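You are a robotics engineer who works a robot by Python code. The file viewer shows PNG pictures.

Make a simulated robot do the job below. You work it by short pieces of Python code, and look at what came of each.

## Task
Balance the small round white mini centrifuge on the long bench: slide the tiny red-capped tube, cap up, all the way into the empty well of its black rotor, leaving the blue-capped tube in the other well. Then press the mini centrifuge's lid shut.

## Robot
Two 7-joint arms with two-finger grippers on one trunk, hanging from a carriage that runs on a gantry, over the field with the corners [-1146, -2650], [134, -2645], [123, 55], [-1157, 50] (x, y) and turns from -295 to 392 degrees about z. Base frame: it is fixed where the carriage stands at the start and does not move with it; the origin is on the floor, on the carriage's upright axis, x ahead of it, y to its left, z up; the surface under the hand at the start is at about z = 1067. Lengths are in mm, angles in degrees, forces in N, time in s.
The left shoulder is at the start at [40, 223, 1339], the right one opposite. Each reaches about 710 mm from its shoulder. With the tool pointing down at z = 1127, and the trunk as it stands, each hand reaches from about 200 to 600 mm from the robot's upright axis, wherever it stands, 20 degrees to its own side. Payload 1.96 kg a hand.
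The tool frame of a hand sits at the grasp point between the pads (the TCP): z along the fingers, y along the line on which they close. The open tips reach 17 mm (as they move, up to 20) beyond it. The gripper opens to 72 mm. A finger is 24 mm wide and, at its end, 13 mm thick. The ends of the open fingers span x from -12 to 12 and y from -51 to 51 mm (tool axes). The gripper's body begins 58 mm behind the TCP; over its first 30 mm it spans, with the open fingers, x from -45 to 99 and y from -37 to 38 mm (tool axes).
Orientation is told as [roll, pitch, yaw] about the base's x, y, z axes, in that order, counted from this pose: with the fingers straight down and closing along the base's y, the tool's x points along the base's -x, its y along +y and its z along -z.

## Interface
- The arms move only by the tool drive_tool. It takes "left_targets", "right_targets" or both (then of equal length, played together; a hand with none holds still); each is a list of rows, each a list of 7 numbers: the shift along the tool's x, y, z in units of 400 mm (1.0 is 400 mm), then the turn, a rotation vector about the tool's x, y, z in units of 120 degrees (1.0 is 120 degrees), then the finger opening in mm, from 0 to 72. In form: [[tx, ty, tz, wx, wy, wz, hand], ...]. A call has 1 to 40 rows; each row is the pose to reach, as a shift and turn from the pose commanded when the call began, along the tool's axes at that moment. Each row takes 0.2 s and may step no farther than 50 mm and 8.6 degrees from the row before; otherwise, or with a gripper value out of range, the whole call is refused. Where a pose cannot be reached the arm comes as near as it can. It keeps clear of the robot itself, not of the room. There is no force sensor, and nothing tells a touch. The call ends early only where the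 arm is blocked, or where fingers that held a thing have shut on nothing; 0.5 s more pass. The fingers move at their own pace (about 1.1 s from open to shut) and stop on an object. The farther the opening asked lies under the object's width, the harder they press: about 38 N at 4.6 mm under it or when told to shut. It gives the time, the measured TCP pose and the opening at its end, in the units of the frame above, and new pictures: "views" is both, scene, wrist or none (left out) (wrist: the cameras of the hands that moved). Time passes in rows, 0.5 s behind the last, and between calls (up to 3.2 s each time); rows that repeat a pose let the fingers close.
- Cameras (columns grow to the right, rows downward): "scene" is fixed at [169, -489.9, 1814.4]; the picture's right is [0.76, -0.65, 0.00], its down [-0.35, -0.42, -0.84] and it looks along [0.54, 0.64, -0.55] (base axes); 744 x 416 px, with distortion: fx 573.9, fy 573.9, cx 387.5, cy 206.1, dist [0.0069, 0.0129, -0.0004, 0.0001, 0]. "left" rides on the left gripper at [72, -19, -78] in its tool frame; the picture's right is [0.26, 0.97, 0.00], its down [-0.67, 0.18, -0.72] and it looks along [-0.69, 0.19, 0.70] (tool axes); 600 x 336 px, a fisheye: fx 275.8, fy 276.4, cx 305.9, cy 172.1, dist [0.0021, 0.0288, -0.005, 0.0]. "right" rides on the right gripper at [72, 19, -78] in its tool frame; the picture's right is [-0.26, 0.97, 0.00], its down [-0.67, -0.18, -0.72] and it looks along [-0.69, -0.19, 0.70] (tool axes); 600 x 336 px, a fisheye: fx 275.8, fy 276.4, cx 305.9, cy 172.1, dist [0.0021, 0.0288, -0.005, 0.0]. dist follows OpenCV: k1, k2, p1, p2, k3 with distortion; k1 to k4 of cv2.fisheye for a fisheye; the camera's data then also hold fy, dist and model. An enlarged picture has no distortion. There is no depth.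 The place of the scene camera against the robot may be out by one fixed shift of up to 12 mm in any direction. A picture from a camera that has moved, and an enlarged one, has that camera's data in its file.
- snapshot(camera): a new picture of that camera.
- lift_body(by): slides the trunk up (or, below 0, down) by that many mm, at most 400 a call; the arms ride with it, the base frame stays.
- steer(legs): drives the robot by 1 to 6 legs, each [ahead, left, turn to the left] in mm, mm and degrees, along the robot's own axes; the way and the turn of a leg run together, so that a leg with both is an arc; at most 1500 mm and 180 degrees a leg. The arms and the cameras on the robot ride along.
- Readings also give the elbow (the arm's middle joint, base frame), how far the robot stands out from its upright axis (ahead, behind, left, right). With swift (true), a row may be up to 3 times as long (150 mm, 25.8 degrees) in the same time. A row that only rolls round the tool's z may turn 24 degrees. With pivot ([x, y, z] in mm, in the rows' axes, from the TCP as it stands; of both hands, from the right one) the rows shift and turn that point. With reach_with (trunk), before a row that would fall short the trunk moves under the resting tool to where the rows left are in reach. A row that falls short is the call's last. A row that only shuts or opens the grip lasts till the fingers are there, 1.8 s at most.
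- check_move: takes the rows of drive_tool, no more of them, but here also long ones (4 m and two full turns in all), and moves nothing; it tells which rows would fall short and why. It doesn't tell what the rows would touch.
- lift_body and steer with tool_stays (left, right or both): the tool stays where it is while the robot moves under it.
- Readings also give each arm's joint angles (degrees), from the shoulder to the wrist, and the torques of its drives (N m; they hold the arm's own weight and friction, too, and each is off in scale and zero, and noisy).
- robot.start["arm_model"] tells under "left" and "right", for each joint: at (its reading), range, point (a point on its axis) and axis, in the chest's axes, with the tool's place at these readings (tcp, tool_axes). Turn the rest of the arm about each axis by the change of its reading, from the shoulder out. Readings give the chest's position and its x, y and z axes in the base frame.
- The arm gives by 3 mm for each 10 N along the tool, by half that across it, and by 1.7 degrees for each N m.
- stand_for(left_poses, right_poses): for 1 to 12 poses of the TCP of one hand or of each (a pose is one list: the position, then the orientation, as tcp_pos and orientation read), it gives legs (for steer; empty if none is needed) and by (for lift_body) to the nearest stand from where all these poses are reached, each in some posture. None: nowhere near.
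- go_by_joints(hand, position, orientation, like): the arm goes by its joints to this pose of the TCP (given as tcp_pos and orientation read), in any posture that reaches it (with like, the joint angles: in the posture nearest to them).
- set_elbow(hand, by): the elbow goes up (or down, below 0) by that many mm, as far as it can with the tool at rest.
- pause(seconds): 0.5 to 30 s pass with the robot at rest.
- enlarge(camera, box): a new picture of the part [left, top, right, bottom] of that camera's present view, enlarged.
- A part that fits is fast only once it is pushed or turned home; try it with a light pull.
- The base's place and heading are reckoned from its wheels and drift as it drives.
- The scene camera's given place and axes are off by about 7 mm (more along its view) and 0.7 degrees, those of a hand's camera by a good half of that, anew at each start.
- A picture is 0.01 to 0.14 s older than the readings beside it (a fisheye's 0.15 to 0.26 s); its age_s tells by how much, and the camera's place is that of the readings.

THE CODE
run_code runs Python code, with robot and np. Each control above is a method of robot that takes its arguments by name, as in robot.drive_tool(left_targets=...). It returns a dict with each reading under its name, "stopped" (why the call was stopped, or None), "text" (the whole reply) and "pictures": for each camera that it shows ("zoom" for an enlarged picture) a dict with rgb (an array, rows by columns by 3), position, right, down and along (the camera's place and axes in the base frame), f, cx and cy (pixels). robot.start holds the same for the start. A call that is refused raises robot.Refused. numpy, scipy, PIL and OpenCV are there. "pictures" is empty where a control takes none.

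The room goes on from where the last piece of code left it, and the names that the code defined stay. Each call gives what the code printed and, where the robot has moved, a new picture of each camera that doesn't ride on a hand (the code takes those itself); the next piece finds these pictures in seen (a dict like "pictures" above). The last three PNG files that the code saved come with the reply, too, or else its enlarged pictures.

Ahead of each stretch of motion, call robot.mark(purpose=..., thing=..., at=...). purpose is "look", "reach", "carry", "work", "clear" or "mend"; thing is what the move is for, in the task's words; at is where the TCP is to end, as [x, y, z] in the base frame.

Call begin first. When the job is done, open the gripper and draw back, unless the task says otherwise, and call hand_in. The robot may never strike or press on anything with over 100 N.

Request:
begin()

```text
The code runs in /workdir/runs/start0.
time_s: 0.0
left_tcp_pos: [391.0, 164.4, 1427.1]
left_orientation: [0.0, 0.0, 0.0]
left_width: 72.0
left_joint angles: [162.7, -4.6, 19.3, 73.2, 54.7, -88.2, -34.9]
left_joint torques: [9.25, 2.49, -0.28, -5.14, 0.12, 0.05, -0.05]
left_elbow: [141.1, 192.7, 1583.2]
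right_tcp_pos: [389.2, -160.5, 1460.1]
right_orientation: [-0.1, 0.0, 0.0]
right_width: 71.9
right_joint angles: [166.9, -4.8, 12.1, 71.9, 22.3, -94.6, -9.4]
right_joint torques: [9.09, 2.04, -0.11, -5.63, 0.04, -0.01, 0.01]
right_elbow: [123.5, -193.0, 1588.0]
trunk travel left (down, up): [-662.0, 178.0]
robot x, y, heading: [-3.9, 2.6, -0.0]
stands out: [439.0, 94.0, 277.0, 278.0]
chest position: [0.0, -0.2, 1339.3]
chest axes: [[1.0, 0.0, 0.0], [0.0, 1.0, 0.0], [0.0, 0.0, 1.0]]
at 0 s; pictures: scene
```

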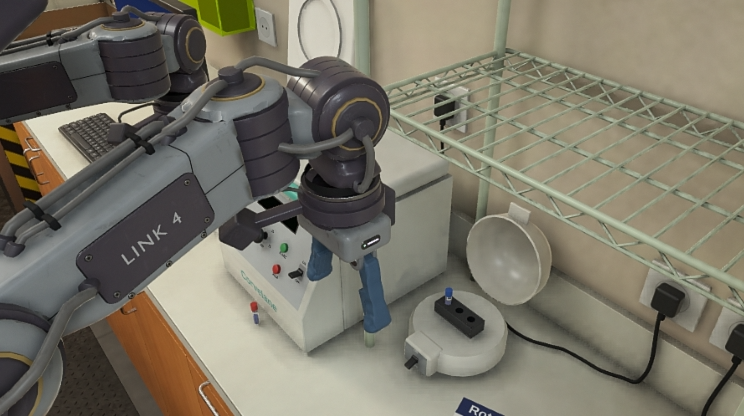

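```python
from PIL import Image
import json
print(robot.start.keys())
print(robot.start['arm_model'])
def save(p,name):
    Image.fromarray(p['rgb']).save(name)
a=robot.enlarge(camera='scene',box=[390,190,570,390]); print(a['text']); z1=a['pictures']['zoom']; save(z1,'z1.png')
print({k:v for k,v in z1.items() if k!='rgb'}, z1['rgb'].shape)
r=robot.snapshot(camera='right'); print(r['text']); pr0=r['pictures']['right']; save(pr0,'r.png')
r=robot.snapshot(camera='left'); pl0=r['pictures']['left']; save(pl0,'l.png')
print({k:v for k,v in pr0.items() if k!='rgb'})
```

```text
dict_keys(['stopped', 'text', 'time_s', 'left_tcp_pos', 'left_orientation', 'left_width', 'left_joint angles', 'left_joint torques', 'left_elbow', 'right_tcp_pos', 'right_orientation', 'right_width', 'right_joint angles', 'right_joint torques', 'right_elbow', 'trunk travel left (down, up)', 'robot x, y, heading', 'stands out', 'chest position', 'chest axes', 'pictures', 'arm_model'])
{'left': {'at': [162.65, -4.6, 19.25, 73.16, 54.65, -88.2, -34.93], 'range': [[-66.0, 170.0], [-23.0, 147.0], [-147.0, 147.0], [2.0, 144.0], [-84.0, 84.0], [-115.0, 115.0], [-172.0, 172.0]], 'point': [[40.0, 157.9, 0.0], [40.0, 222.7, 0.0], [63.2, 216.4, 74.4], [142.2, 192.7, 239.4], [334.9, 124.3, 263.5], [391.8, 164.0, 261.3], [391.8, 163.9, 206.3]], 'axis': [[0.0, -1.0, 0.0], [-0.9545, 0.0, 0.2982], [-0.2972, 0.0802, -0.9514], [0.3373, 0.941, -0.026], [0.0257, 0.0184, 0.9995], [0.5725, -0.8199, 0.0004], [0.0, 0.0005, 1.0]], 'slides': [False, False, False, False, False, False, False], 'tcp': [391.8, 163.9, 88.3], 'tool_axes': [[-1.0, 0.0, 0.0], [0.0, 1.0, -0.0005], [0.0, -0.0005, -1.0]]}, 'right': {'at': [166.89, -4.76, 12.06, 71.9, 22.31, -94.62, -9.44], 'range': [[-66.0, 170.0], [-23.0, 147.0], [-147.0, 147.0], [2.0, 144.0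], [-84.0, 84.0], [-115.0, 115.0], [-172.0, 172.0]], 'point': [[40.0, -157.9, 0.0], [40.0, -222.7, 0.0], [57.7, -216.2, 75.9], [125.2, -195.3, 246.3], [321.3, -149.2, 289.2], [389.5, -160.5, 294.8], [389.5, -160.6, 239.8]], 'axis': [[0.0, -1.0, 0.0], [0.9739, 0.0, -0.2268], [0.2261, 0.0831, 0.9706], [-0.2219, 0.9746, -0.0317], [0.0798, -0.0143, -0.9967], [-0.1636, -0.9865, 0.001], [0.0003, -0.0011, -1.0]], 'slides': [False, False, False, False, False, False, False], 'tcp': [389.6, -160.7, 121.8], 'tool_axes': [[-1.0, -0.0005, -0.0003], [-0.0005, 1.0, -0.0011], [0.0003, -0.0011, -1.0]]}}
2.09 times; it has an f, cx and cy of its own
{'position': array([ 169. , -489.9, 1814.4]), 'right': array([ 0.7623, -0.6473,  0.    ]), 'down': array([-0.3547, -0.4177, -0.8365]), 'along': array([ 0.5414,  0.6376, -0.548 ]), 'f': 1196.7, 'cx': 179.2, 'cy': 33.5, 'age_s': 0.044} (417, 744, 3)
taken
{'position': array([ 318.7, -140.9, 1539.8]), 'right': array([ 0.2628,  0.9648, -0.0019]), 'down': array([ 0.6736, -0.1821,  0.7163]), 'along': array([ 0.6907, -0.1896, -0.6978]), 'f': 275.8, 'cx': 305.9, 'cy': 172.1, 'fy': 276.4, 'dist': array([ 0.0021,  0.0288, -0.005 ,  0.    ]), 'model': 'fisheye', 'age_s': 0.2}
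at 0 s; pictures: z1.png, r.png, l.png
```

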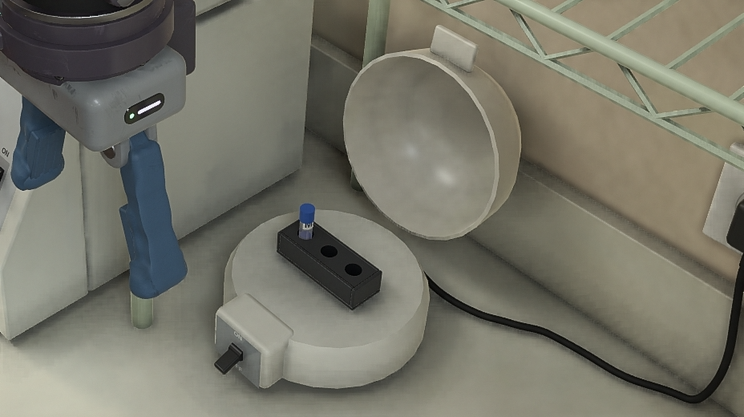

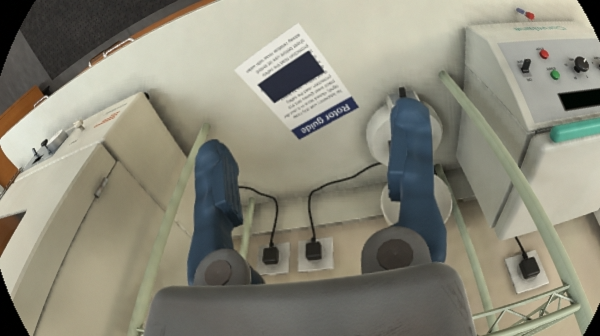

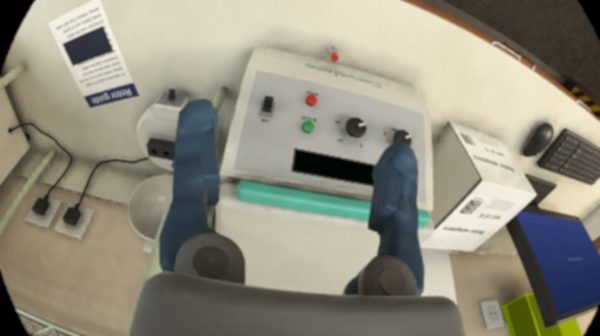

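```python
def zoom(cam,box,name=None):
    z=robot.enlarge(camera=cam,box=box)['pictures']['zoom']
    if name: save(z,name)
    return z
g=zoom('right',[225,15,370,145]); Image.fromarray(g['rgb']).rotate(150,expand=True).save('g.png')
zt=zoom('scene',[215,280,295,345],'zt.png')
zr=zoom('scene',[410,275,510,345],'zr.png')
for z in (zt,zr): print({k:v for k,v in z.items() if k!='rgb'}, z['rgb'].shape)
```

```text
{'position': array([ 169. , -489.9, 1814.4]), 'right': array([ 0.7623, -0.6473,  0.    ]), 'down': array([-0.3547, -0.4177, -0.8365]), 'along': array([ 0.5414,  0.6376, -0.548 ]), 'f': 3680.6, 'cx': 1221.2, 'cy': -473.8, 'age_s': 0.044} (417, 744, 3)
{'position': array([ 169. , -489.9, 1814.4]), 'right': array([ 0.7623, -0.6473,  0.    ]), 'down': array([-0.3547, -0.4177, -0.8365]), 'along': array([ 0.5414,  0.6376, -0.548 ]), 'f': 3417.1, 'cx': -59.7, 'cy': -410.0, 'age_s': 0.044} (417, 744, 3)
at 0 s; pictures: g.png, zt.png, zr.png
```

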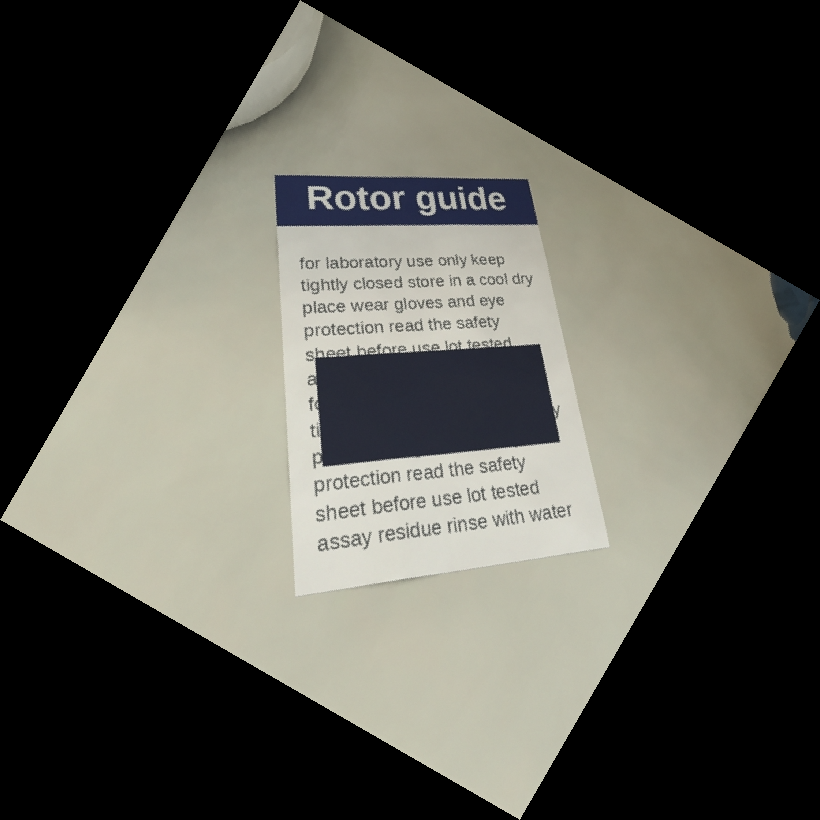

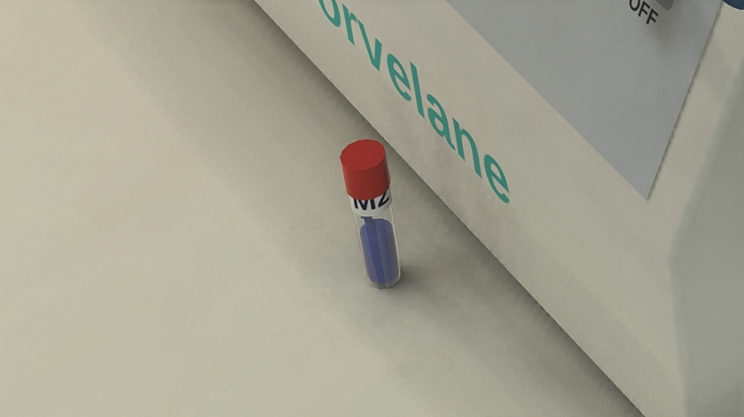

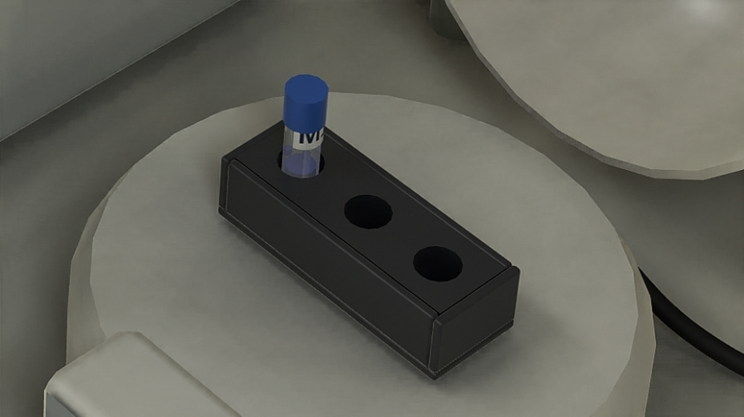

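```python
ztl=zoom('left',[305,30,361,80],'ztl.png')
ztr=zoom('right',[497,0,553,45],'ztr.png')
zcl=zoom('left',[105,75,235,250],'zcl.png')
for z in (ztl,ztr,zcl): print({k:v for k,v in z.items() if k!='rgb'}, z['rgb'].shape)
```

```text
{'position': array([ 320.7,  144.2, 1505.1]), 'right': array([-2.617e-01,  9.652e-01,  1.000e-04]), 'down': array([0.6744, 0.1828, 0.7154]), 'along': array([ 0.6904,  0.1872, -0.6987]), 'f': 2238.3, 'cx': 55.7, 'cy': 1326.5, 'age_s': 0.199} (600, 600, 3)
{'position': array([ 318.7, -140.9, 1539.8]), 'right': array([ 0.2628,  0.9648, -0.0019]), 'down': array([ 0.6736, -0.1821,  0.7163]), 'along': array([ 0.6907, -0.1896, -0.6978]), 'f': 1065.4, 'cx': -953.1, 'cy': 1155.9, 'age_s': 0.2} (600, 600, 3)
{'position': array([ 320.7,  144.2, 1505.1]), 'right': array([-2.617e-01,  9.652e-01,  1.000e-04]), 'down': array([0.6744, 0.1828, 0.7154]), 'along': array([ 0.6904,  0.1872, -0.6987]), 'f': 751.2, 'cx': 746.5, 'cy': 335.5, 'age_s': 0.199} (600, 600, 3)
at 0 s; pictures: ztl.png, ztr.png, zcl.png
```

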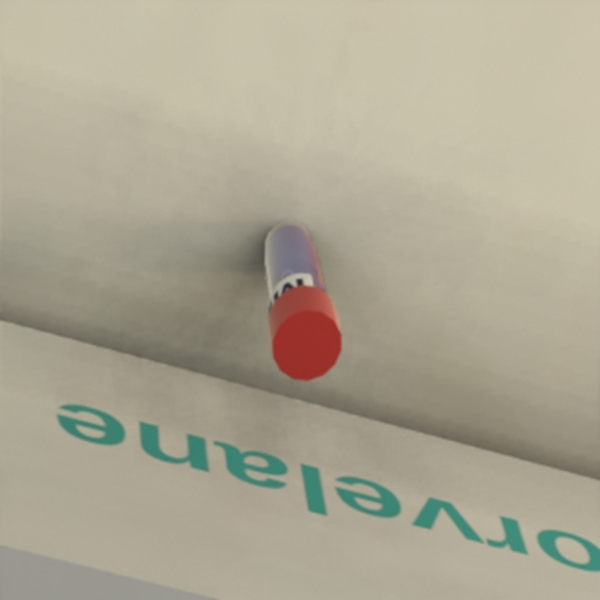

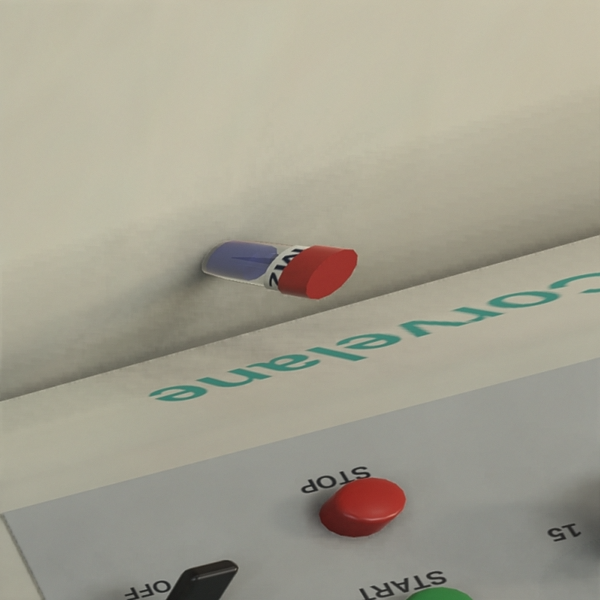

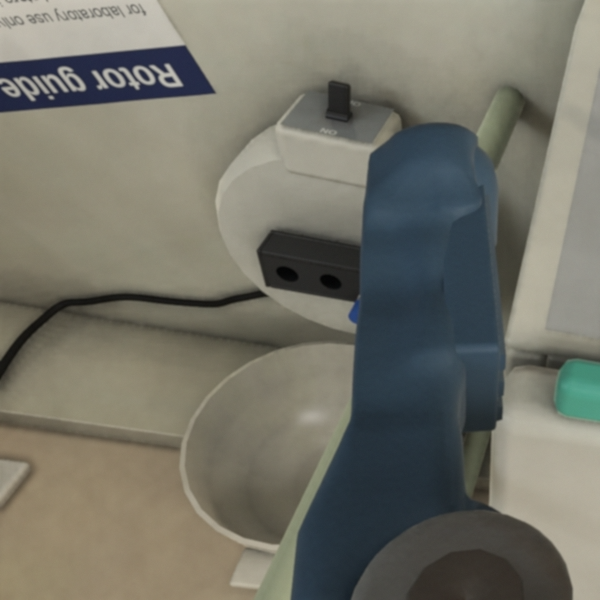

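```python
import cv2
np.set_printoptions(precision=2,suppress=True,linewidth=150)
def ray(p,u,v):
    if 'dist' in p and p.get('dist') is not None:
        K=np.array([[p['f'],0,p['cx']],[0,p.get('fy',p['f']),p['cy']],[0,0,1.]])
        pt=np.array([[[u,v]]],float)
        if p.get('model')=='fisheye': x,y=cv2.fisheye.undistortPoints(pt,K,np.array(p['dist'],float))[0,0]
        else: x,y=cv2.undistortPoints(pt,K,np.array(p['dist'],float))[0,0]
    else: x=(u-p['cx'])/p['f']; y=(v-p['cy'])/p['f']
    d=x*np.array(p['right'])+y*np.array(p['down'])+np.array(p['along'])
    return np.array(p['position'],float),d/np.linalg.norm(d)
def tri(*rs):
    A=np.zeros((3,3));b=np.zeros(3)
    for o,d in rs:
        M=np.eye(3)-np.outer(d,d);A+=M;b+=M@o
    X=np.linalg.solve(A,b)
    return X,np.array([np.linalg.norm(np.cross(X-o,d)) for o,d in rs])
def onz(r,z):
    o,d=r; return o+d*(z-o[2])/d[2]
def proj(p,X):
    X=np.atleast_2d(X)-np.array(p['position'])
    c=np.stack([X@p['right'],X@p['down'],X@p['along']],1)
    if p.get('dist') is not None:
        K=np.array([[p['f'],0,p['cx']],[0,p.get('fy',p['f']),p['cy']],[0,0,1.]])
        if p.get('model')=='fisheye': return cv2.fisheye.projectPoints(c[None],np.zeros(3),np.zeros(3),K,np.array(p['dist'],float))[0][0]
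        return cv2.projectPoints(c,np.zeros(3),np.zeros(3),K,np.array(p['dist'],float))[0][:,0]
    return np.stack([c[:,0]/c[:,2]*p['f']+p['cx'],c[:,1]/c[:,2]*p['f']+p['cy']],1)
s0=robot.start['pictures']['scene']
print('cap',tri(ray(zt,363,155),ray(ztl,307,345),ray(ztr,332,274)), tri(ray(ztl,307,345),ray(ztr,332,274)))
print('base',tri(ray(zt,384,276),ray(ztl,289,247),ray(ztr,222,259)),tri(ray(ztl,289,247),ray(ztr,222,259)))
print('well',tri(ray(zr,438,263.5),ray(zcl,287,273.5)))
print('hub',tri(ray(zr,368,211.5),ray(zcl,331,282)))
print('post foot',tri(ray(z1,141,321),ray(zcl,511,100)), tri(ray(pr0,443,74),ray(zcl,511,100)))
print('switch tip',tri(ray(z1,220,367),ray(zcl,339,85)))
print('tab corner',tri(ray(z1,475,44),ray(zcl,231,586)))
zs=zoom('scene',[360,0,744,300],'zs.png')
zcr=zoom('right',[345,60,485,250],'zcr.png')
zl=zoom('scene',[450,195,570,315],'zl.png')
```

```text
cap (array([ 465.27,  225.29, 1121.75]), array([6.95, 5.94, 1.98])) (array([ 463.76,  227.27, 1115.73]), array([2.42, 2.42]))
base (array([ 465.6 ,  225.47, 1077.37]), array([6.3 , 6.19, 1.23])) (array([ 463.96,  227.21, 1072.22]), array([2.98, 2.98]))
well (array([ 711.23,  -58.12, 1141.19]), array([6.17, 6.17]))
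hub (array([ 711.5 ,  -31.52, 1141.2 ]), array([6.1, 6.1]))
post foot (array([ 591.81,   62.39, 1069.87]), array([5.62, 5.62])) (array([ 586.08,   62.92, 1071.04]), array([1.33, 1.33]))
switch tip (array([ 594.57,  -31.43, 1093.4 ]), array([5.93, 5.93]))
tab corner (array([ 842.68,  -50.43, 1292.15]), array([6.23, 6.23]))
at 0 s; pictures: zs.png, zcr.png, zl.png
```

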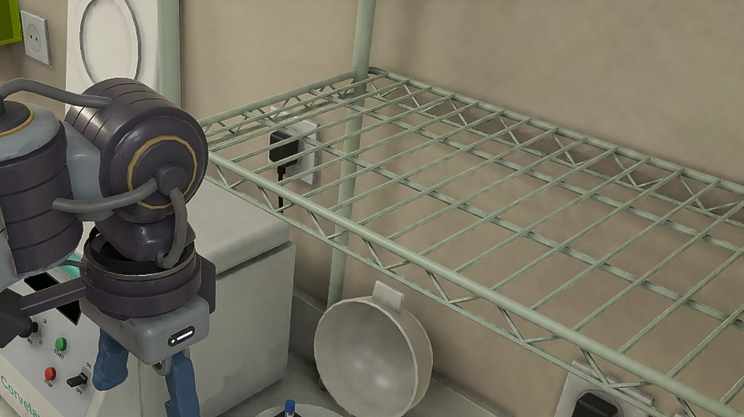

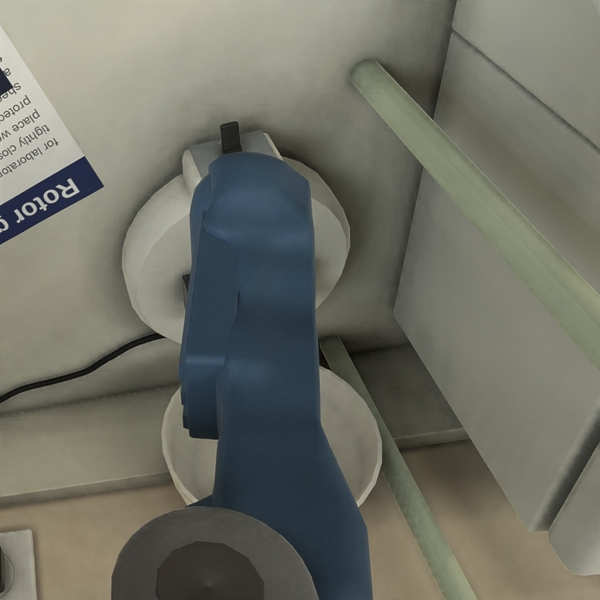

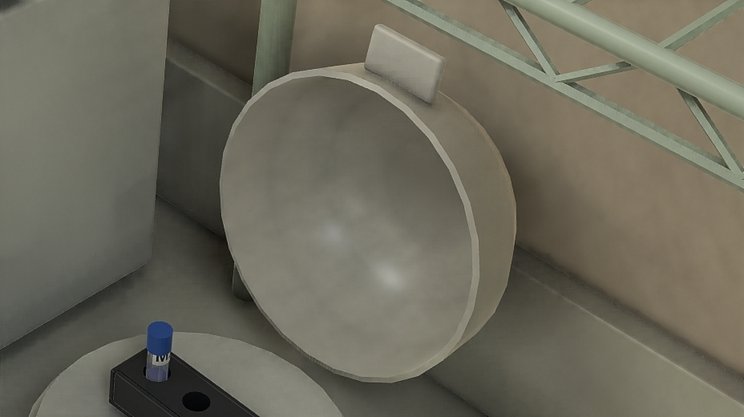

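```python
def onax(r,ax,val):
    o,d=r; return o+d*(val-o[ax])/d[ax]
print('right front post foot',onz(ray(pr0,205,128),1067))
print('left front post foot',onz(ray(zcr,366,74),1067))
print('left back post foot',onz(ray(zcr,330,345),1067), onz(ray(zl,246,290),1067))
print('right back post foot',onz(ray(pr0,251,200),1067))
for uv in [(215,155),(370,237),(500,300),(720,405)]: print('rail top',onax(ray(zs,*uv),0,588))
for uv in [(215,183),(370,262),(500,329),(650,405)]: print('rail low',onax(ray(zs,*uv),0,588))
for uv in [(375,70),(560,130),(740,190)]: print('back rail',onax(ray(zs,*uv),0,880))
print('big front base', onz(ray(ztl,0,320),1070), onz(ray(ztl,600,480),1070), onz(ray(zt,255,0),1072),onz(ray(zt,645,415),1072))
print('panel corner',tri(ray(zt,648,199),ray(ztr,3,513)))
print('stop',tri(ray(pl0,311,100),ray(ztr,368,503)))
print('switch',tri(ray(pl0,267,106),ray(pr0,527,62)))
print('knob',tri(ray(pl0,357,127),ray(pr0,582,63)))
print('handle end',tri(ray(pl0,240,190),ray(pr0,553,134)))
Image.fromarray(s0['rgb']).resize((1488,832),Image.LANCZOS).save('s0.png')
Image.fromarray(pr0['rgb']).resize((1500,840),Image.LANCZOS).save('r0.png')
Image.fromarray(pl0['rgb']).resize((1500,840),Image.LANCZOS).save('l0.png')
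```

```text
right front post foot [ 593.8  -448.21 1067.  ]
left front post foot [ 593.13   65.05 1067.  ]
left back post foot [ 858.33   65.51 1067.  ] [ 867.93   67.91 1067.  ]
right back post foot [ 854.2  -446.72 1067.  ]
rail top [ 588.    -10.29 1532.25]
rail top [ 588.   -182.43 1525.98]
rail top [ 588.   -289.53 1526.06]
rail top [ 588.  -422.6 1527.1]
rail low [ 588.    -10.57 1505.78]
rail low [ 588.   -185.34 1506.01]
rail low [ 588.   -294.23 1505.62]
rail low [ 588.   -391.66 1506.09]
back rail [ 880.     54.39 1528.77]
back rail [ 880.   -167.27 1526.82]
back rail [ 880.   -325.16 1524.13]
big front base [ 488.55  178.73 1070.  ] [ 487.57  302.57 1070.  ] [ 503.73  363.54 1072.  ] [ 502.   141.7 1072. ]
panel corner (array([ 488.66,  109.41, 1179.53]), array([4.11, 4.11]))
stop (array([ 500.89,  199.61, 1191.91]), array([1.95, 1.95]))
switch (array([ 503.91,  144.89, 1216.24]), array([2.3, 2.3]))
knob (array([ 505.08,  261.68, 1223.1 ]), array([1.77, 1.77]))
handle end (array([ 555.4 ,  133.71, 1315.1 ]), array([1.09, 1.09]))
at 0 s; pictures: s0.png, r0.png, l0.png
```

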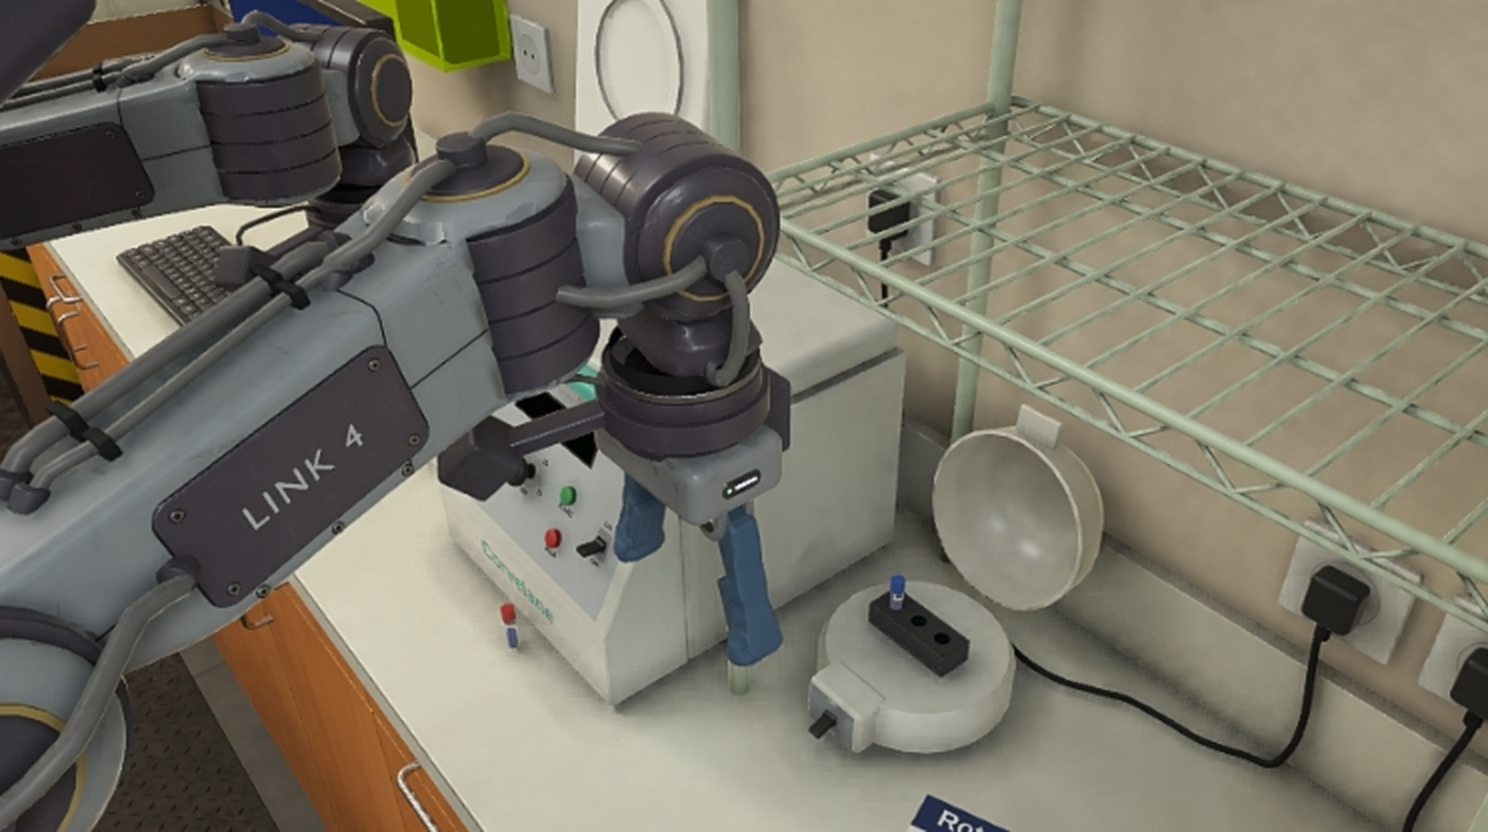

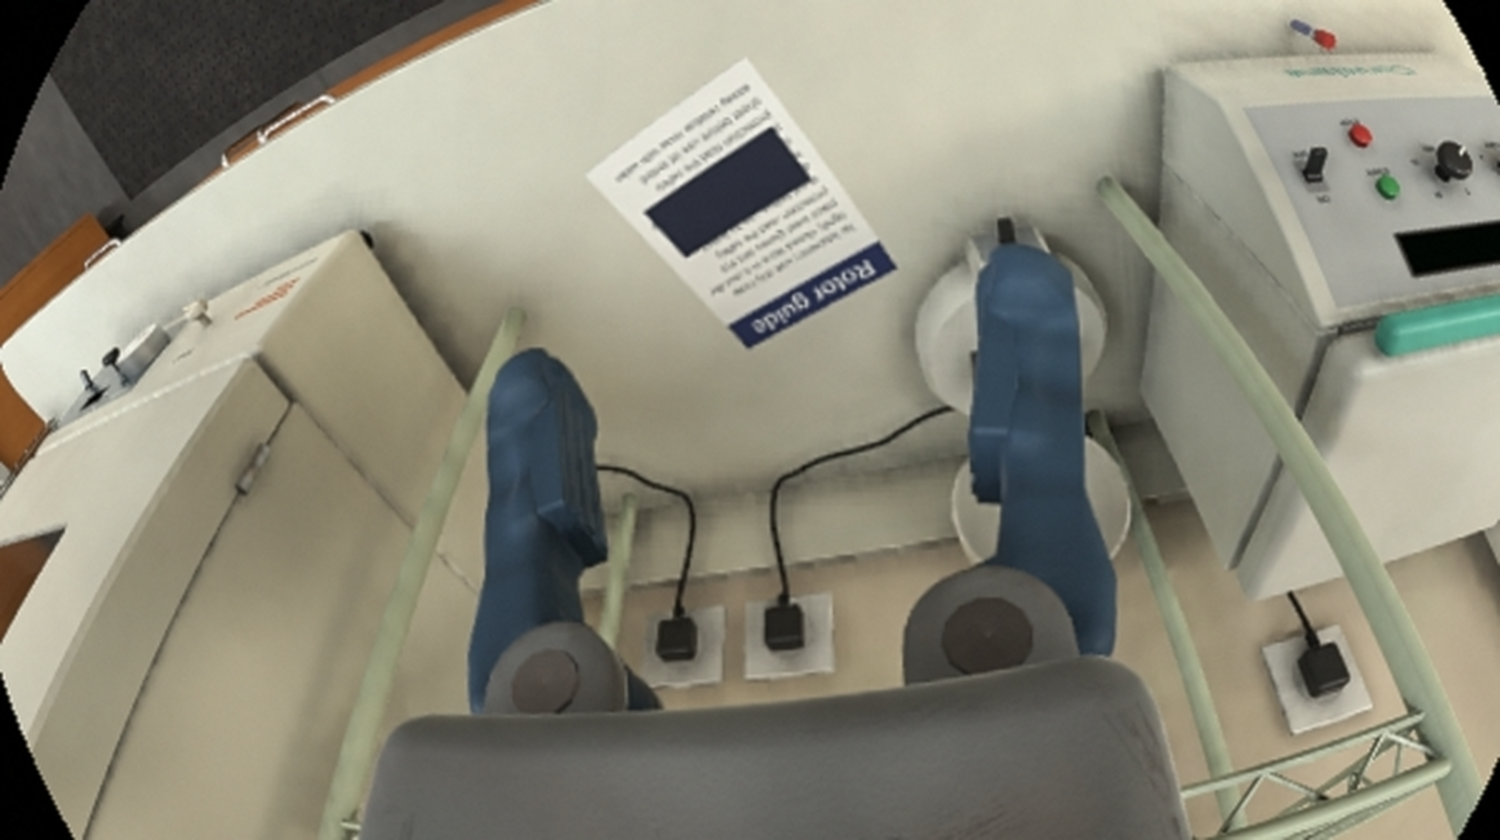

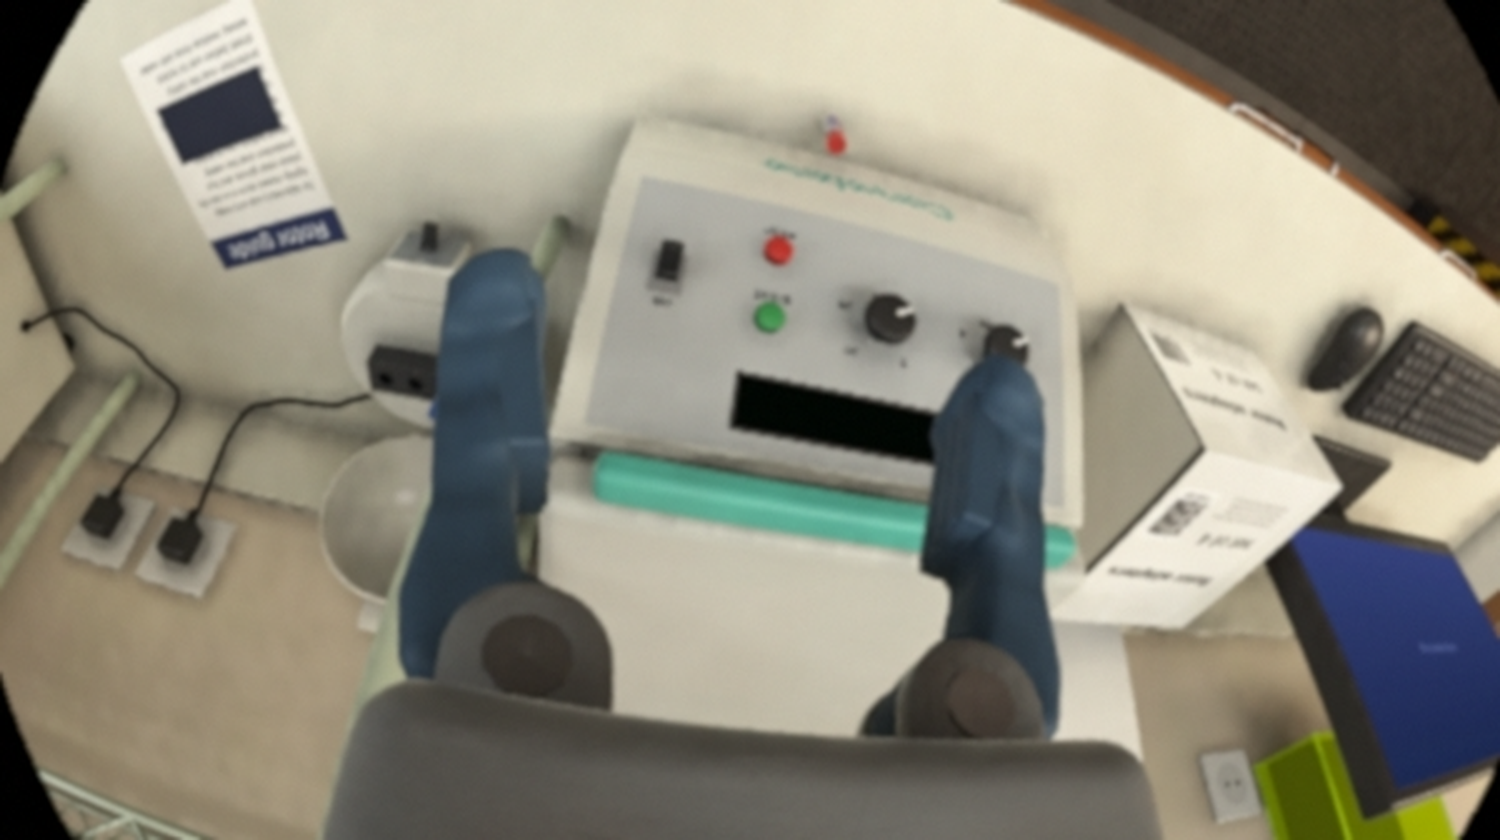

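```python
from scipy.spatial.transform import Rotation as Rot, Slerp
from scipy.optimize import least_squares
R0=np.diag([-1.,1,-1])
def o2R(o): return Rot.from_euler('xyz',o,degrees=True).as_matrix()@R0
def R2o(R): return Rot.from_matrix(R@R0).as_euler('xyz',degrees=True)
AM=robot.start['arm_model']['right']
def fk(q):
    R=np.eye(3);t=np.zeros(3);pts=[]
    for i in range(7):
        p=np.array(AM['point'][i]);a=np.array(AM['axis'][i]);a=a/np.linalg.norm(a)
        pts.append(R@p+t)
        Ri=Rot.from_rotvec(a*np.radians(q[i]-AM['at'][i])).as_matrix()
        t=R@(p-Ri@p)+t;R=R@Ri
    return R@np.array(AM['tcp'])+t,R@np.array(AM['tool_axes']).T,np.array(pts)
rng=np.array(AM['range'])
def ik(P,o,stand,q0):
    C=np.array(stand[:3],float);Rc=Rot.from_euler('z',stand[3],degrees=True).as_matrix()
    Pl=Rc.T@(np.array(P)-C);Rl=Rc.T@o2R(o)
    def f(q):
        p,R,_=fk(q); return np.r_[p-Pl,300*Rot.from_matrix(R@Rl.T).as_rotvec(),0.02*(q-q0)]
    s=least_squares(f,np.clip(q0,rng[:,0]+.1,rng[:,1]-.1),bounds=(rng[:,0],rng[:,1]))
    return s.x,np.linalg.norm(s.fun[:6]),fk(s.x)[2]@Rc.T+C
print('bench edge',onz(ray(s0,235,415),1067),onz(ray(s0,150,290),1067),onz(ray(pr0,140,40),1067))
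for stand in [(80,45,1239,40),(80,45,1260,35)]:
    q=np.array(AM['at'])
    for P,o in [((460,190,1300),(0,-15,20)),((430,226,1170),(0,-35,0)),((460,226,1113),(0,-35,0)),((430,150,1220),(0,-35,0)),((480,-40,1220),(0,-35,0)),((600,-58,1220),(0,-35,0)),((706,-58,1200),(0,-35,0)),((706,-58,1168),(0,-35,0)),((800,-35,1340),(0,-50,0)),((860,-35,1295),(0,-50,0)),((690,-35,1200),(0,-30,0))]:
        q,e,pts=ik(P,o,stand,q);print(P,o,q.round(0),round(e,1),'elbow',pts[3].round(0),'wr',pts[5].round(0))
    print()
```

```text
bench edge [ 353.38   86.84 1067.  ] [ 363.75  451.45 1067.  ] [ 359.19 -478.79 1067.  ]
(460, 190, 1300) (0, -15, 20) [170.   3.  35.  94.  48. -62.   8.] 0.0 elbow [ 304.  -55. 1492.] wr [ 418.  175. 1467.]
(430, 226, 1170) (0, -35, 0) [159. -13.  47. 110.  52. -32.  53.] 0.0 elbow [ 287.   28. 1465.] wr [ 331.  226. 1312.]
(460, 226, 1113) (0, -35, 0) [149. -14.  40. 110.  49. -21.  55.] 0.0 elbow [ 315.   56. 1441.] wr [ 361.  226. 1255.]
(430, 150, 1220) (0, -35, 0) [170.   4.  52. 124.  60. -35.  48.] 0.0 elbow [ 299.  -58. 1494.] wr [ 331.  150. 1362.]
(480, -40, 1220) (0, -35, 0) [170.  42.  49. 144.  84. -22.  30.] 56.7 elbow [ 397. -186. 1441.] wr [ 402.   16. 1344.]
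(600, -58, 1220) (0, -35, 0) [170.  53.  31. 119.  84.  -5.  -5.] 36.9 elbow [ 423. -220. 1399.] wr [ 520.  -24. 1351.]
(706, -58, 1200) (0, -35, 0) [164.  56.  24.  97.  73.  -2. -26.] 0.0 elbow [ 440. -219. 1380.] wr [ 607.  -58. 1342.]
(706, -58, 1168) (0, -35, 0) [162.  59.  22. 100.  70.   3. -24.] 0.0 elbow [ 446. -224. 1366.] wr [ 607.  -58. 1310.]
(800, -35, 1340) (0, -50, 0) [153.  34.  21.  57.  60. -16. -39.] 0.0 elbow [ 439. -126. 1423.] wr [ 667.  -35. 1451.]
(860, -35, 1295) (0, -50, 0) [134.  31.  16.  36.  47. -26. -38.] 0.0 elbow [ 476.  -82. 1377.] wr [ 727.  -35. 1406.]
(690, -35, 1200) (0, -30, 0) [165.  45.  15.  98.  64. -14. -19.] 0.0 elbow [ 425. -188. 1416.] wr [ 603.  -35. 1350.]

(460, 190, 1300) (0, -15, 20) [170.  -3.  30.  95.  28. -61.  19.] 0.0 elbow [ 281.  -52. 1511.] wr [ 418.  175. 1467.]
(430, 226, 1170) (0, -35, 0) [162. -23.  42. 107.  38. -32.  58.] 0.0 elbow [ 250.   35. 1475.] wr [ 331.  226. 1312.]
(460, 226, 1113) (0, -35, 0) [148. -23.  37. 105.  40. -22.  57.] 0.0 elbow [ 289.   63. 1447.] wr [ 361.  226. 1255.]
(430, 150, 1220) (0, -35, 0) [170.  -3.  49. 123.  49. -32.  51.] 0.0 elbow [ 271.  -49. 1512.] wr [ 331.  150. 1362.]
(480, -40, 1220) (0, -35, 0) [170.  46.  50. 144.  84. -20.  24.] 26.1 elbow [ 382. -226. 1451.] wr [ 401.  -19. 1367.]
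(600, -58, 1220) (0, -35, 0) [168.  58.  36. 123.  84.  -3.  -6.] 0.0 elbow [ 406. -257. 1405.] wr [ 501.  -58. 1362.]
(706, -58, 1200) (0, -35, 0) [152.  52.  31.  95.  68.  -1. -24.] 0.0 elbow [ 436. -217. 1401.] wr [ 607.  -58. 1342.]
(706, -58, 1168) (0, -35, 0) [149.  54.  30.  97.  64.   3. -23.] 0.0 elbow [ 443. -220. 1388.] wr [ 607.  -58. 1310.]
(800, -35, 1340) (0, -50, 0) [145.  31.  27.  55.  57. -15. -37.] 0.0 elbow [ 436. -128. 1434.] wr [ 667.  -35. 1451.]
(860, -35, 1295) (0, -50, 0) [126.  25.  17.  30.  42. -29. -33.] 0.0 elbow [ 471.  -78. 1378.] wr [ 727.  -35. 1406.]
(690, -35, 1200) (0, -30, 0) [156.  39.  18.  96.  57. -14. -15.] 0.0 elbow [ 420. -181. 1439.] wr [ 603.  -35. 1350.]
at 0 s; pictures: none, as the robot has not moved
```

```python
def adj(p,e):
    q=dict(p);Rm=Rot.from_rotvec(np.radians(e[3:])).as_matrix()
    q['position']=np.array(p['position'])+e[:3]
    for k in('right','down','along'): q[k]=Rm@np.array(p[k])
    return q
obs={'cap':[('s',zt,363,155),('l',ztl,307,345),('r',ztr,332,274)],
'base':[('s',zt,384,276),('l',ztl,289,247),('r',ztr,222,259)],
'well':[('s',zr,438,263.5),('l',zcl,287,273.5)],
'hub':[('s',zr,368,211.5),('l',zcl,331,282)],
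'post':[('s',z1,141,321),('l',zcl,509,100),('r',zcr,366,74)],
'sw':[('s',z1,219,368),('l',zcl,339,85),('r',zcr,229,124)],
'tab':[('s',z1,476,46),('l',zcl,231,586)],
'panel':[('s',zt,648,199),('r',ztr,3,513),('l',pl0,256.6,70.3)],
'sheet':[('s',s0,463.8,397.5),('r',zcr,104,186),('l',zcl,216,93)],
'sheet2':[('r',pr0,299.6,139.3),('l',pl0,89.6,107.4)],
'sheet3':[('r',pr0,233.8,69.6),('l',pl0,48.4,23.2)],
'stop':[('s',s0,275.7,268.3),('r',ztr,371,500),('l',pl0,311,100)],
'start':[('s',s0,283.2,247.3),('r',pr0,555.5,75),('l',pl0,307.6,126.6)],
'plug':[('s',s0,667,299),('r',pr0,313.5,252),('l',pl0,71,216.5)],
}
names=list(obs)
X0=np.array([tri(*[ray(p,u,v) for c,p,u,v in obs[n]])[0] for n in names])
ci={'s':0,'l':1,'r':2}
def f(x):
    E=x[:18].reshape(3,6);X=x[18:].reshape(-1,3);r=[]
    for n,P in zip(names,X):
        for c,p,u,v in obs[n]:
            o,d=ray(adj(p,E[ci[c]]),u,v); r+=list(np.cross(P-o,d)/(4 if n=='plug' else 1))
        if n in('base','post','sheet','sheet2','sheet3'): r.append((P[2]-1067)/1.5)
    r+=list(E[0]/[7,7,7,.5,.5,.5])+list(E[1]/[3,3,3,.35,.35,.35])+list(E[2]/[3,3,3,.35,.35,.35])
    return np.array(r)
s=least_squares(f,np.r_[np.zeros(18),X0.ravel()]);E0=s.x[:18].reshape(3,6);print(E0,s.cost)
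XP=dict(zip(names,s.x[18:].reshape(-1,3)))
for n in names: print(n,XP[n])
rim=[('s',zl,u,v) for u,v in [(220,190),(228,128),(252,95),(295,73),(345,73),(400,101),(445,155),(472,215),(479,280),(467,335),(440,368),(395,382),(340,372),(285,335),(245,285)]]+[('l',zcl,u,v) for u,v in [(181,460),(195,412),(230,376),(290,348),(340,343),(190,500),(225,536),(270,552)]]+[('r',zcr,u,v) for u,v in [(162,425),(175,480),(381,440),(360,398),(330,372),(378,480)]]
def f(x):
    c=x[:3];n=Rot.from_euler('yz',x[3:5],degrees=True).apply([-1,0,0]);r=[]
    for cc,p,u,v in rim:
        o,d=ray(adj(p,E0[ci[cc]]),u,v);P=o+d*((c-o)@n)/(d@n);r.append(np.linalg.norm(P-c)-x[5])
    return r
s=least_squares(f,[810,-35,1200,18,0,68]);print('lid',s.x,np.abs(s.fun).max())
za=adj(zr,E0[0]);zw=XP['well'][2]
print('hole dia',np.linalg.norm(onz(ray(za,413,263.5),zw)-onz(ray(za,463,263.5),zw)))
pb=onz(ray(za,301,161),zw);print('blue well',pb,'blue top',onax(ray(za,306,87),0,pb[0]), 'cap dia',np.linalg.norm(onz(ray(za,284,87),zw+27)-onz(ray(za,328.5,87),zw+27)),'body',np.linalg.norm(onz(ray(za,282,160),zw+2)-onz(ray(za,320,160),zw+2)))
pc=onz(ray(za,438,318),zw);print('rotor corner',pc,onax(ray(za,435,380),0,pc[0]))
zb=onax(ray(za,435,380),0,pc[0])[2]
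for uv in [(91,260),(110,195),(170,135),(350,92),(480,120),(600,195),(640,280),(632,360)]:
    P=onz(ray(za,*uv),zb-2);print(P,np.linalg.norm((P-XP['hub'])[:2]))
zla=adj(zl,E0[0])
for uv,y in [((365,67),-15),((376,27),-15),((430,103),-47),((441,62),-47),((446,58),-47)]: print('tab',onax(ray(zla,*uv),1,XP['hub'][1]+y+31))
```

```text
[[-1.39  3.95 -9.59 -0.27  0.02  0.4 ]
 [ 0.75  1.01  1.51 -0.03 -0.02 -0.25]
 [-0.5  -1.73  0.97 -0.19  0.19  0.15]] 7.850134322277663
cap [ 464.63  228.41 1111.7 ]
base [ 464.9   228.47 1066.79]
well [ 704.04  -58.19 1141.77]
hub [ 704.28  -31.81 1141.69]
post [ 588.33   61.02 1067.7 ]
sw [ 589.59  -32.25 1091.28]
tab [ 830.97  -50.23 1292.17]
panel [ 491.18  120.62 1158.95]
sheet [ 631.86 -118.43 1066.56]
sheet2 [ 681.14 -258.21 1067.62]
sheet3 [ 486.32 -330.51 1066.15]
stop [ 501.    199.85 1190.7 ]
start [ 520.4   200.23 1225.26]
plug [ 866.12 -274.25 1243.13]
lid [ 800.14  -31.29 1197.4     8.02    0.25   78.69] 1.5664944412012147
hole dia 13.573256264004897
blue well [ 704.45   -5.61 1141.77] blue top [ 704.45   -5.22 1169.08] cap dia 12.327757395795299 body 10.657966065222503
rotor corner [ 689.54  -71.97 1141.77] [ 689.54  -73.39 1119.55]
[ 649.97   21.09 1117.55] 75.81481383592215
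[ 671.72   37.04 1117.55] 76.1621287359701
[ 702.29   44.44 1117.55] 76.27061327450357
[ 756.48   23.76 1117.55] 76.24068185503258
[ 777.22   -9.47 1117.55] 76.27944141014792
[ 780.22  -53.24 1117.55] 78.90132222659952
[ 762.77  -82.98 1117.55] 77.71473623346624
[ 737.69 -101.48 1117.55] 77.2677641452037
tab [ 821.55  -15.81 1273.73]
tab [ 825.65  -15.81 1294.64]
tab [ 831.55  -47.81 1265.77]
tab [ 834.89  -47.81 1287.51]
tab [ 838.39  -47.81 1288.23]
at 0 s; pictures: none, as the robot has not moved
```

```python
zsa=adj(zs,E0[0])
for uv in [(215,183),(370,262),(500,329)]: print('rail low',onax(ray(zsa,*uv),0,588),onax(ray(zsa,*uv),0,578))
pra=adj(pr0,E0[2]);print('side rail',onax(ray(pra,567,287),0,588),onax(ray(pra,577,308),0,588))
for stand in [(60,30,1265,33),(75,10,1260,33),(75,0,1250,35)]:
    q=np.array(AM['at'])
    for P,o in [((445,180,1260),(0,-20,15)),((430,228,1170),(0,-35,0)),((460,228,1113),(0,-35,0)),((450,200,1150),(0,-35,0)),((450,90,1165),(0,-35,0)),((495,-10,1180),(0,-35,0)),((600,-58,1205),(0,-35,0)),((700,-58,1200),(0,-35,0)),((700,-58,1168),(0,-35,0)),((730,-40,1290),(0,-55,0)),((820,-31,1320),(0,-60,0)),((842,-31,1290),(0,-50,0)),((690,-35,1200),(0,-30,0))]:
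        q,e,pts=ik(P,o,stand,q);print(P,o,q.round(0),round(e,1),'elbow',pts[3].round(0),'wr',pts[5].round(0))
    print()
```

```text
rail low [ 588.      0.39 1490.18] [ 578.    -11.18 1497.66]
rail low [ 588.   -177.31 1492.17] [ 578.   -184.65 1499.6 ]
rail low [ 588.   -287.5  1492.86] [ 578.   -292.22 1500.28]
side rail [ 588.     54.9  1495.07] [ 588.     57.   1519.25]
(445, 180, 1260) (0, -20, 15) [167.  -6.  32. 101.  27. -49.  28.] 0.0 elbow [ 259.  -55. 1511.] wr [ 388.  165. 1423.]
(430, 228, 1170) (0, -35, 0) [153. -23.  42.  97.  45. -31.  50.] 0.0 elbow [ 254.   32. 1463.] wr [ 331.  228. 1312.]
(460, 228, 1113) (0, -35, 0) [141. -23.  37.  95.  46. -22.  49.] 0.0 elbow [ 289.   53. 1431.] wr [ 361.  228. 1255.]
(450, 200, 1150) (0, -35, 0) [150. -17.  41. 104.  47. -23.  49.] 0.0 elbow [ 282.   21. 1465.] wr [ 351.  200. 1292.]
(450, 90, 1165) (0, -35, 0) [162.  -1.  40. 132.  45. -14.  51.] 0.0 elbow [ 287.  -62. 1506.] wr [ 351.   90. 1307.]
(495, -10, 1180) (0, -35, 0) [170.  22.  26. 141.  51.  -6.  31.] 0.0 elbow [ 319. -172. 1503.] wr [ 396.  -10. 1322.]
(600, -58, 1205) (0, -35, 0) [170.  31.   9. 120.  48.  -8.   1.] 0.0 elbow [ 342. -210. 1481.] wr [ 501.  -58. 1347.]
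(700, -58, 1200) (0, -35, 0) [153.  30.   7.  92.  40. -15. -10.] 0.0 elbow [ 392. -171. 1455.] wr [ 601.  -58. 1342.]
(700, -58, 1168) (0, -35, 0) [149.  31.   7.  94.  38. -10.  -9.] 0.0 elbow [ 403. -171. 1444.] wr [ 601.  -58. 1310.]
(730, -40, 1290) (0, -55, 0) [157.  25.   8.  91.  39.  -2.  -9.] 0.0 elbow [ 371. -162. 1474.] wr [ 588.  -40. 1389.]
(820, -31, 1320) (0, -60, 0) [139.  21.   6.  57.  31. -13. -14.] 0.0 elbow [ 416. -111. 1431.] wr [ 670.  -31. 1406.]
(842, -31, 1290) (0, -50, 0) [123.  18.  -0.  32.  25. -37. -11.] 0.0 elbow [ 445.  -81. 1378.] wr [ 709.  -31. 1401.]
(690, -35, 1200) (0, -30, 0) [151.  21.   2.  90.  32. -25.  -3.] 0.0 elbow [ 385. -136. 1465.] wr [ 603.  -35. 1350.]

(445, 180, 1260) (0, -20, 15) [166.  -9.  35.  97.  28. -51.  30.] 0.0 elbow [ 269.  -63. 1502.] wr [ 388.  165. 1423.]
(430, 228, 1170) (0, -35, 0) [147. -23.  50.  90.  58. -31.  44.] 0.0 elbow [ 281.   23. 1445.] wr [ 331.  228. 1312.]
(460, 228, 1113) (0, -35, 0) [136. -23.  44.  88.  56. -22.  45.] 0.0 elbow [ 311.   41. 1414.] wr [ 361.  228. 1255.]
(450, 200, 1150) (0, -35, 0) [145. -17.  49.  98.  58. -24.  45.] 0.0 elbow [ 309.   10. 1448.] wr [ 351.  200. 1292.]
(450, 90, 1165) (0, -35, 0) [156.   2.  50. 128.  57. -16.  51.] 0.0 elbow [ 325.  -77. 1491.] wr [ 351.   90. 1307.]
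(495, -10, 1180) (0, -35, 0) [166.  23.  36. 141.  58.  -9.  36.] 0.0 elbow [ 344. -183. 1494.] wr [ 396.  -10. 1322.]
(600, -58, 1205) (0, -35, 0) [168.  34.  18. 122.  55.  -8.   4.] 0.0 elbow [ 366. -230. 1471.] wr [ 501.  -58. 1347.]
(700, -58, 1200) (0, -35, 0) [152.  31.  15.  94.  47. -13. -10.] 0.0 elbow [ 408. -193. 1448.] wr [ 601.  -58. 1342.]
(700, -58, 1168) (0, -35, 0) [149.  33.  14.  97.  45.  -8.  -8.] 0.0 elbow [ 419. -192. 1437.] wr [ 601.  -58. 1310.]
(730, -40, 1290) (0, -55, 0) [157.  26.  15.  92.  46.  -0.  -8.] 0.0 elbow [ 387. -182. 1468.] wr [ 588.  -40. 1389.]
(820, -31, 1320) (0, -60, 0) [140.  21.  12.  60.  37. -10. -16.] 0.0 elbow [ 426. -130. 1432.] wr [ 670.  -31. 1406.]
(842, -31, 1290) (0, -50, 0) [127.  17.   6.  37.  33. -32. -16.] 0.0 elbow [ 451.  -96. 1387.] wr [ 709.  -31. 1401.]
(690, -35, 1200) (0, -30, 0) [151.  23.  11.  92.  41. -23.  -4.] 0.0 elbow [ 401. -160. 1458.] wr [ 603.  -35. 1350.]

(445, 180, 1260) (0, -20, 15) [166.  -9.  35.  95.  29. -54.  29.] 0.0 elbow [ 271.  -66. 1492.] wr [ 388.  165. 1423.]
(430, 228, 1170) (0, -35, 0) [148. -23.  48.  88.  58. -34.  43.] 0.0 elbow [ 279.   19. 1437.] wr [ 331.  228. 1312.]
(460, 228, 1113) (0, -35, 0) [138. -23.  42.  87.  55. -25.  45.] 0.0 elbow [ 307.   36. 1409.] wr [ 361.  228. 1255.]
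(450, 200, 1150) (0, -35, 0) [146. -17.  47.  97.  57. -26.  45.] 0.0 elbow [ 304.    5. 1442.] wr [ 351.  200. 1292.]
(450, 90, 1165) (0, -35, 0) [158.   1.  49. 127.  56. -19.  51.] 0.0 elbow [ 320.  -83. 1486.] wr [ 351.   90. 1307.]
(495, -10, 1180) (0, -35, 0) [169.  22.  35. 140.  57. -12.  37.] 0.0 elbow [ 338. -187. 1489.] wr [ 396.  -10. 1322.]
(600, -58, 1205) (0, -35, 0) [170.  33.  18. 122.  57. -10.   5.] 0.0 elbow [ 366. -233. 1465.] wr [ 501.  -58. 1347.]
(700, -58, 1200) (0, -35, 0) [155.  31.  13.  95.  48. -14.  -9.] 0.0 elbow [ 409. -196. 1443.] wr [ 601.  -58. 1342.]
(700, -58, 1168) (0, -35, 0) [151.  33.  13.  97.  46.  -9.  -7.] 0.0 elbow [ 420. -196. 1432.] wr [ 601.  -58. 1310.]
(730, -40, 1290) (0, -55, 0) [159.  26.  14.  92.  48.  -2.  -8.] 0.0 elbow [ 388. -184. 1462.] wr [ 588.  -40. 1389.]
(820, -31, 1320) (0, -60, 0) [142.  21.  11.  60.  38. -11. -16.] 0.0 elbow [ 427. -132. 1426.] wr [ 670.  -31. 1406.]
(842, -31, 1290) (0, -50, 0) [128.  17.   5.  38.  34. -33. -16.] 0.0 elbow [ 453.  -99. 1383.] wr [ 709.  -31. 1401.]
(690, -35, 1200) (0, -30, 0) [153.  23.  10.  92.  42. -24.  -4.] 0.0 elbow [ 401. -164. 1453.] wr [ 603.  -35. 1350.]
at 0 s; pictures: none, as the robot has not moved
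```

```python
robot.mark(purpose='reach',thing='tiny red-capped tube',at=[460,228,1113])
r=robot.steer(legs=[[70,-8,33]]);print(r['text'])
if r['stopped'] is None:
    pr1=robot.snapshot(camera='right')['pictures']['right']
    Image.fromarray(pr1['rgb']).resize((1500,840),Image.LANCZOS).save('r1.png')
    print(proj(pr1,XP['cap']),proj(pr1,XP['well']))
```

```text
time_s: 2.0
left_tcp_pos: [305.2, 364.0, 1427.9]
left_orientation: [-0.1, 0.0, 33.3]
left_width: 72.0
left_joint angles: [162.7, -4.6, 19.3, 73.2, 54.7, -88.2, -34.9]
left_joint torques: [9.23, 2.19, -0.32, -5.15, 0.1, 0.06, -0.04]
left_elbow: [81.8, 249.5, 1580.1]
right_tcp_pos: [482.2, 92.2, 1460.9]
right_orientation: [-0.2, -0.1, 33.3]
right_width: 71.9
right_joint angles: [166.9, -4.8, 12.0, 71.9, 22.3, -94.6, -9.4]
right_joint torques: [9.56, 2.37, 0.2, -5.52, 0.11, 0.06, 0.02]
right_elbow: [279.9, -81.5, 1581.5]
trunk travel left (down, up): [-662.0, 178.0]
robot x, y, heading: [67.1, 11.5, 33.5]
stands out: [439.0, 94.0, 277.0, 278.0]
chest position: [68.8, 12.8, 1338.4]
chest axes: [[0.8359, 0.5488, -0.0001], [-0.5488, 0.8359, -0.0001], [0.0, 0.0001, 1.0]]
[[394.34  18.57]] [[187.52 104.12]]
at 2 s; pictures: scene, r1.png
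```

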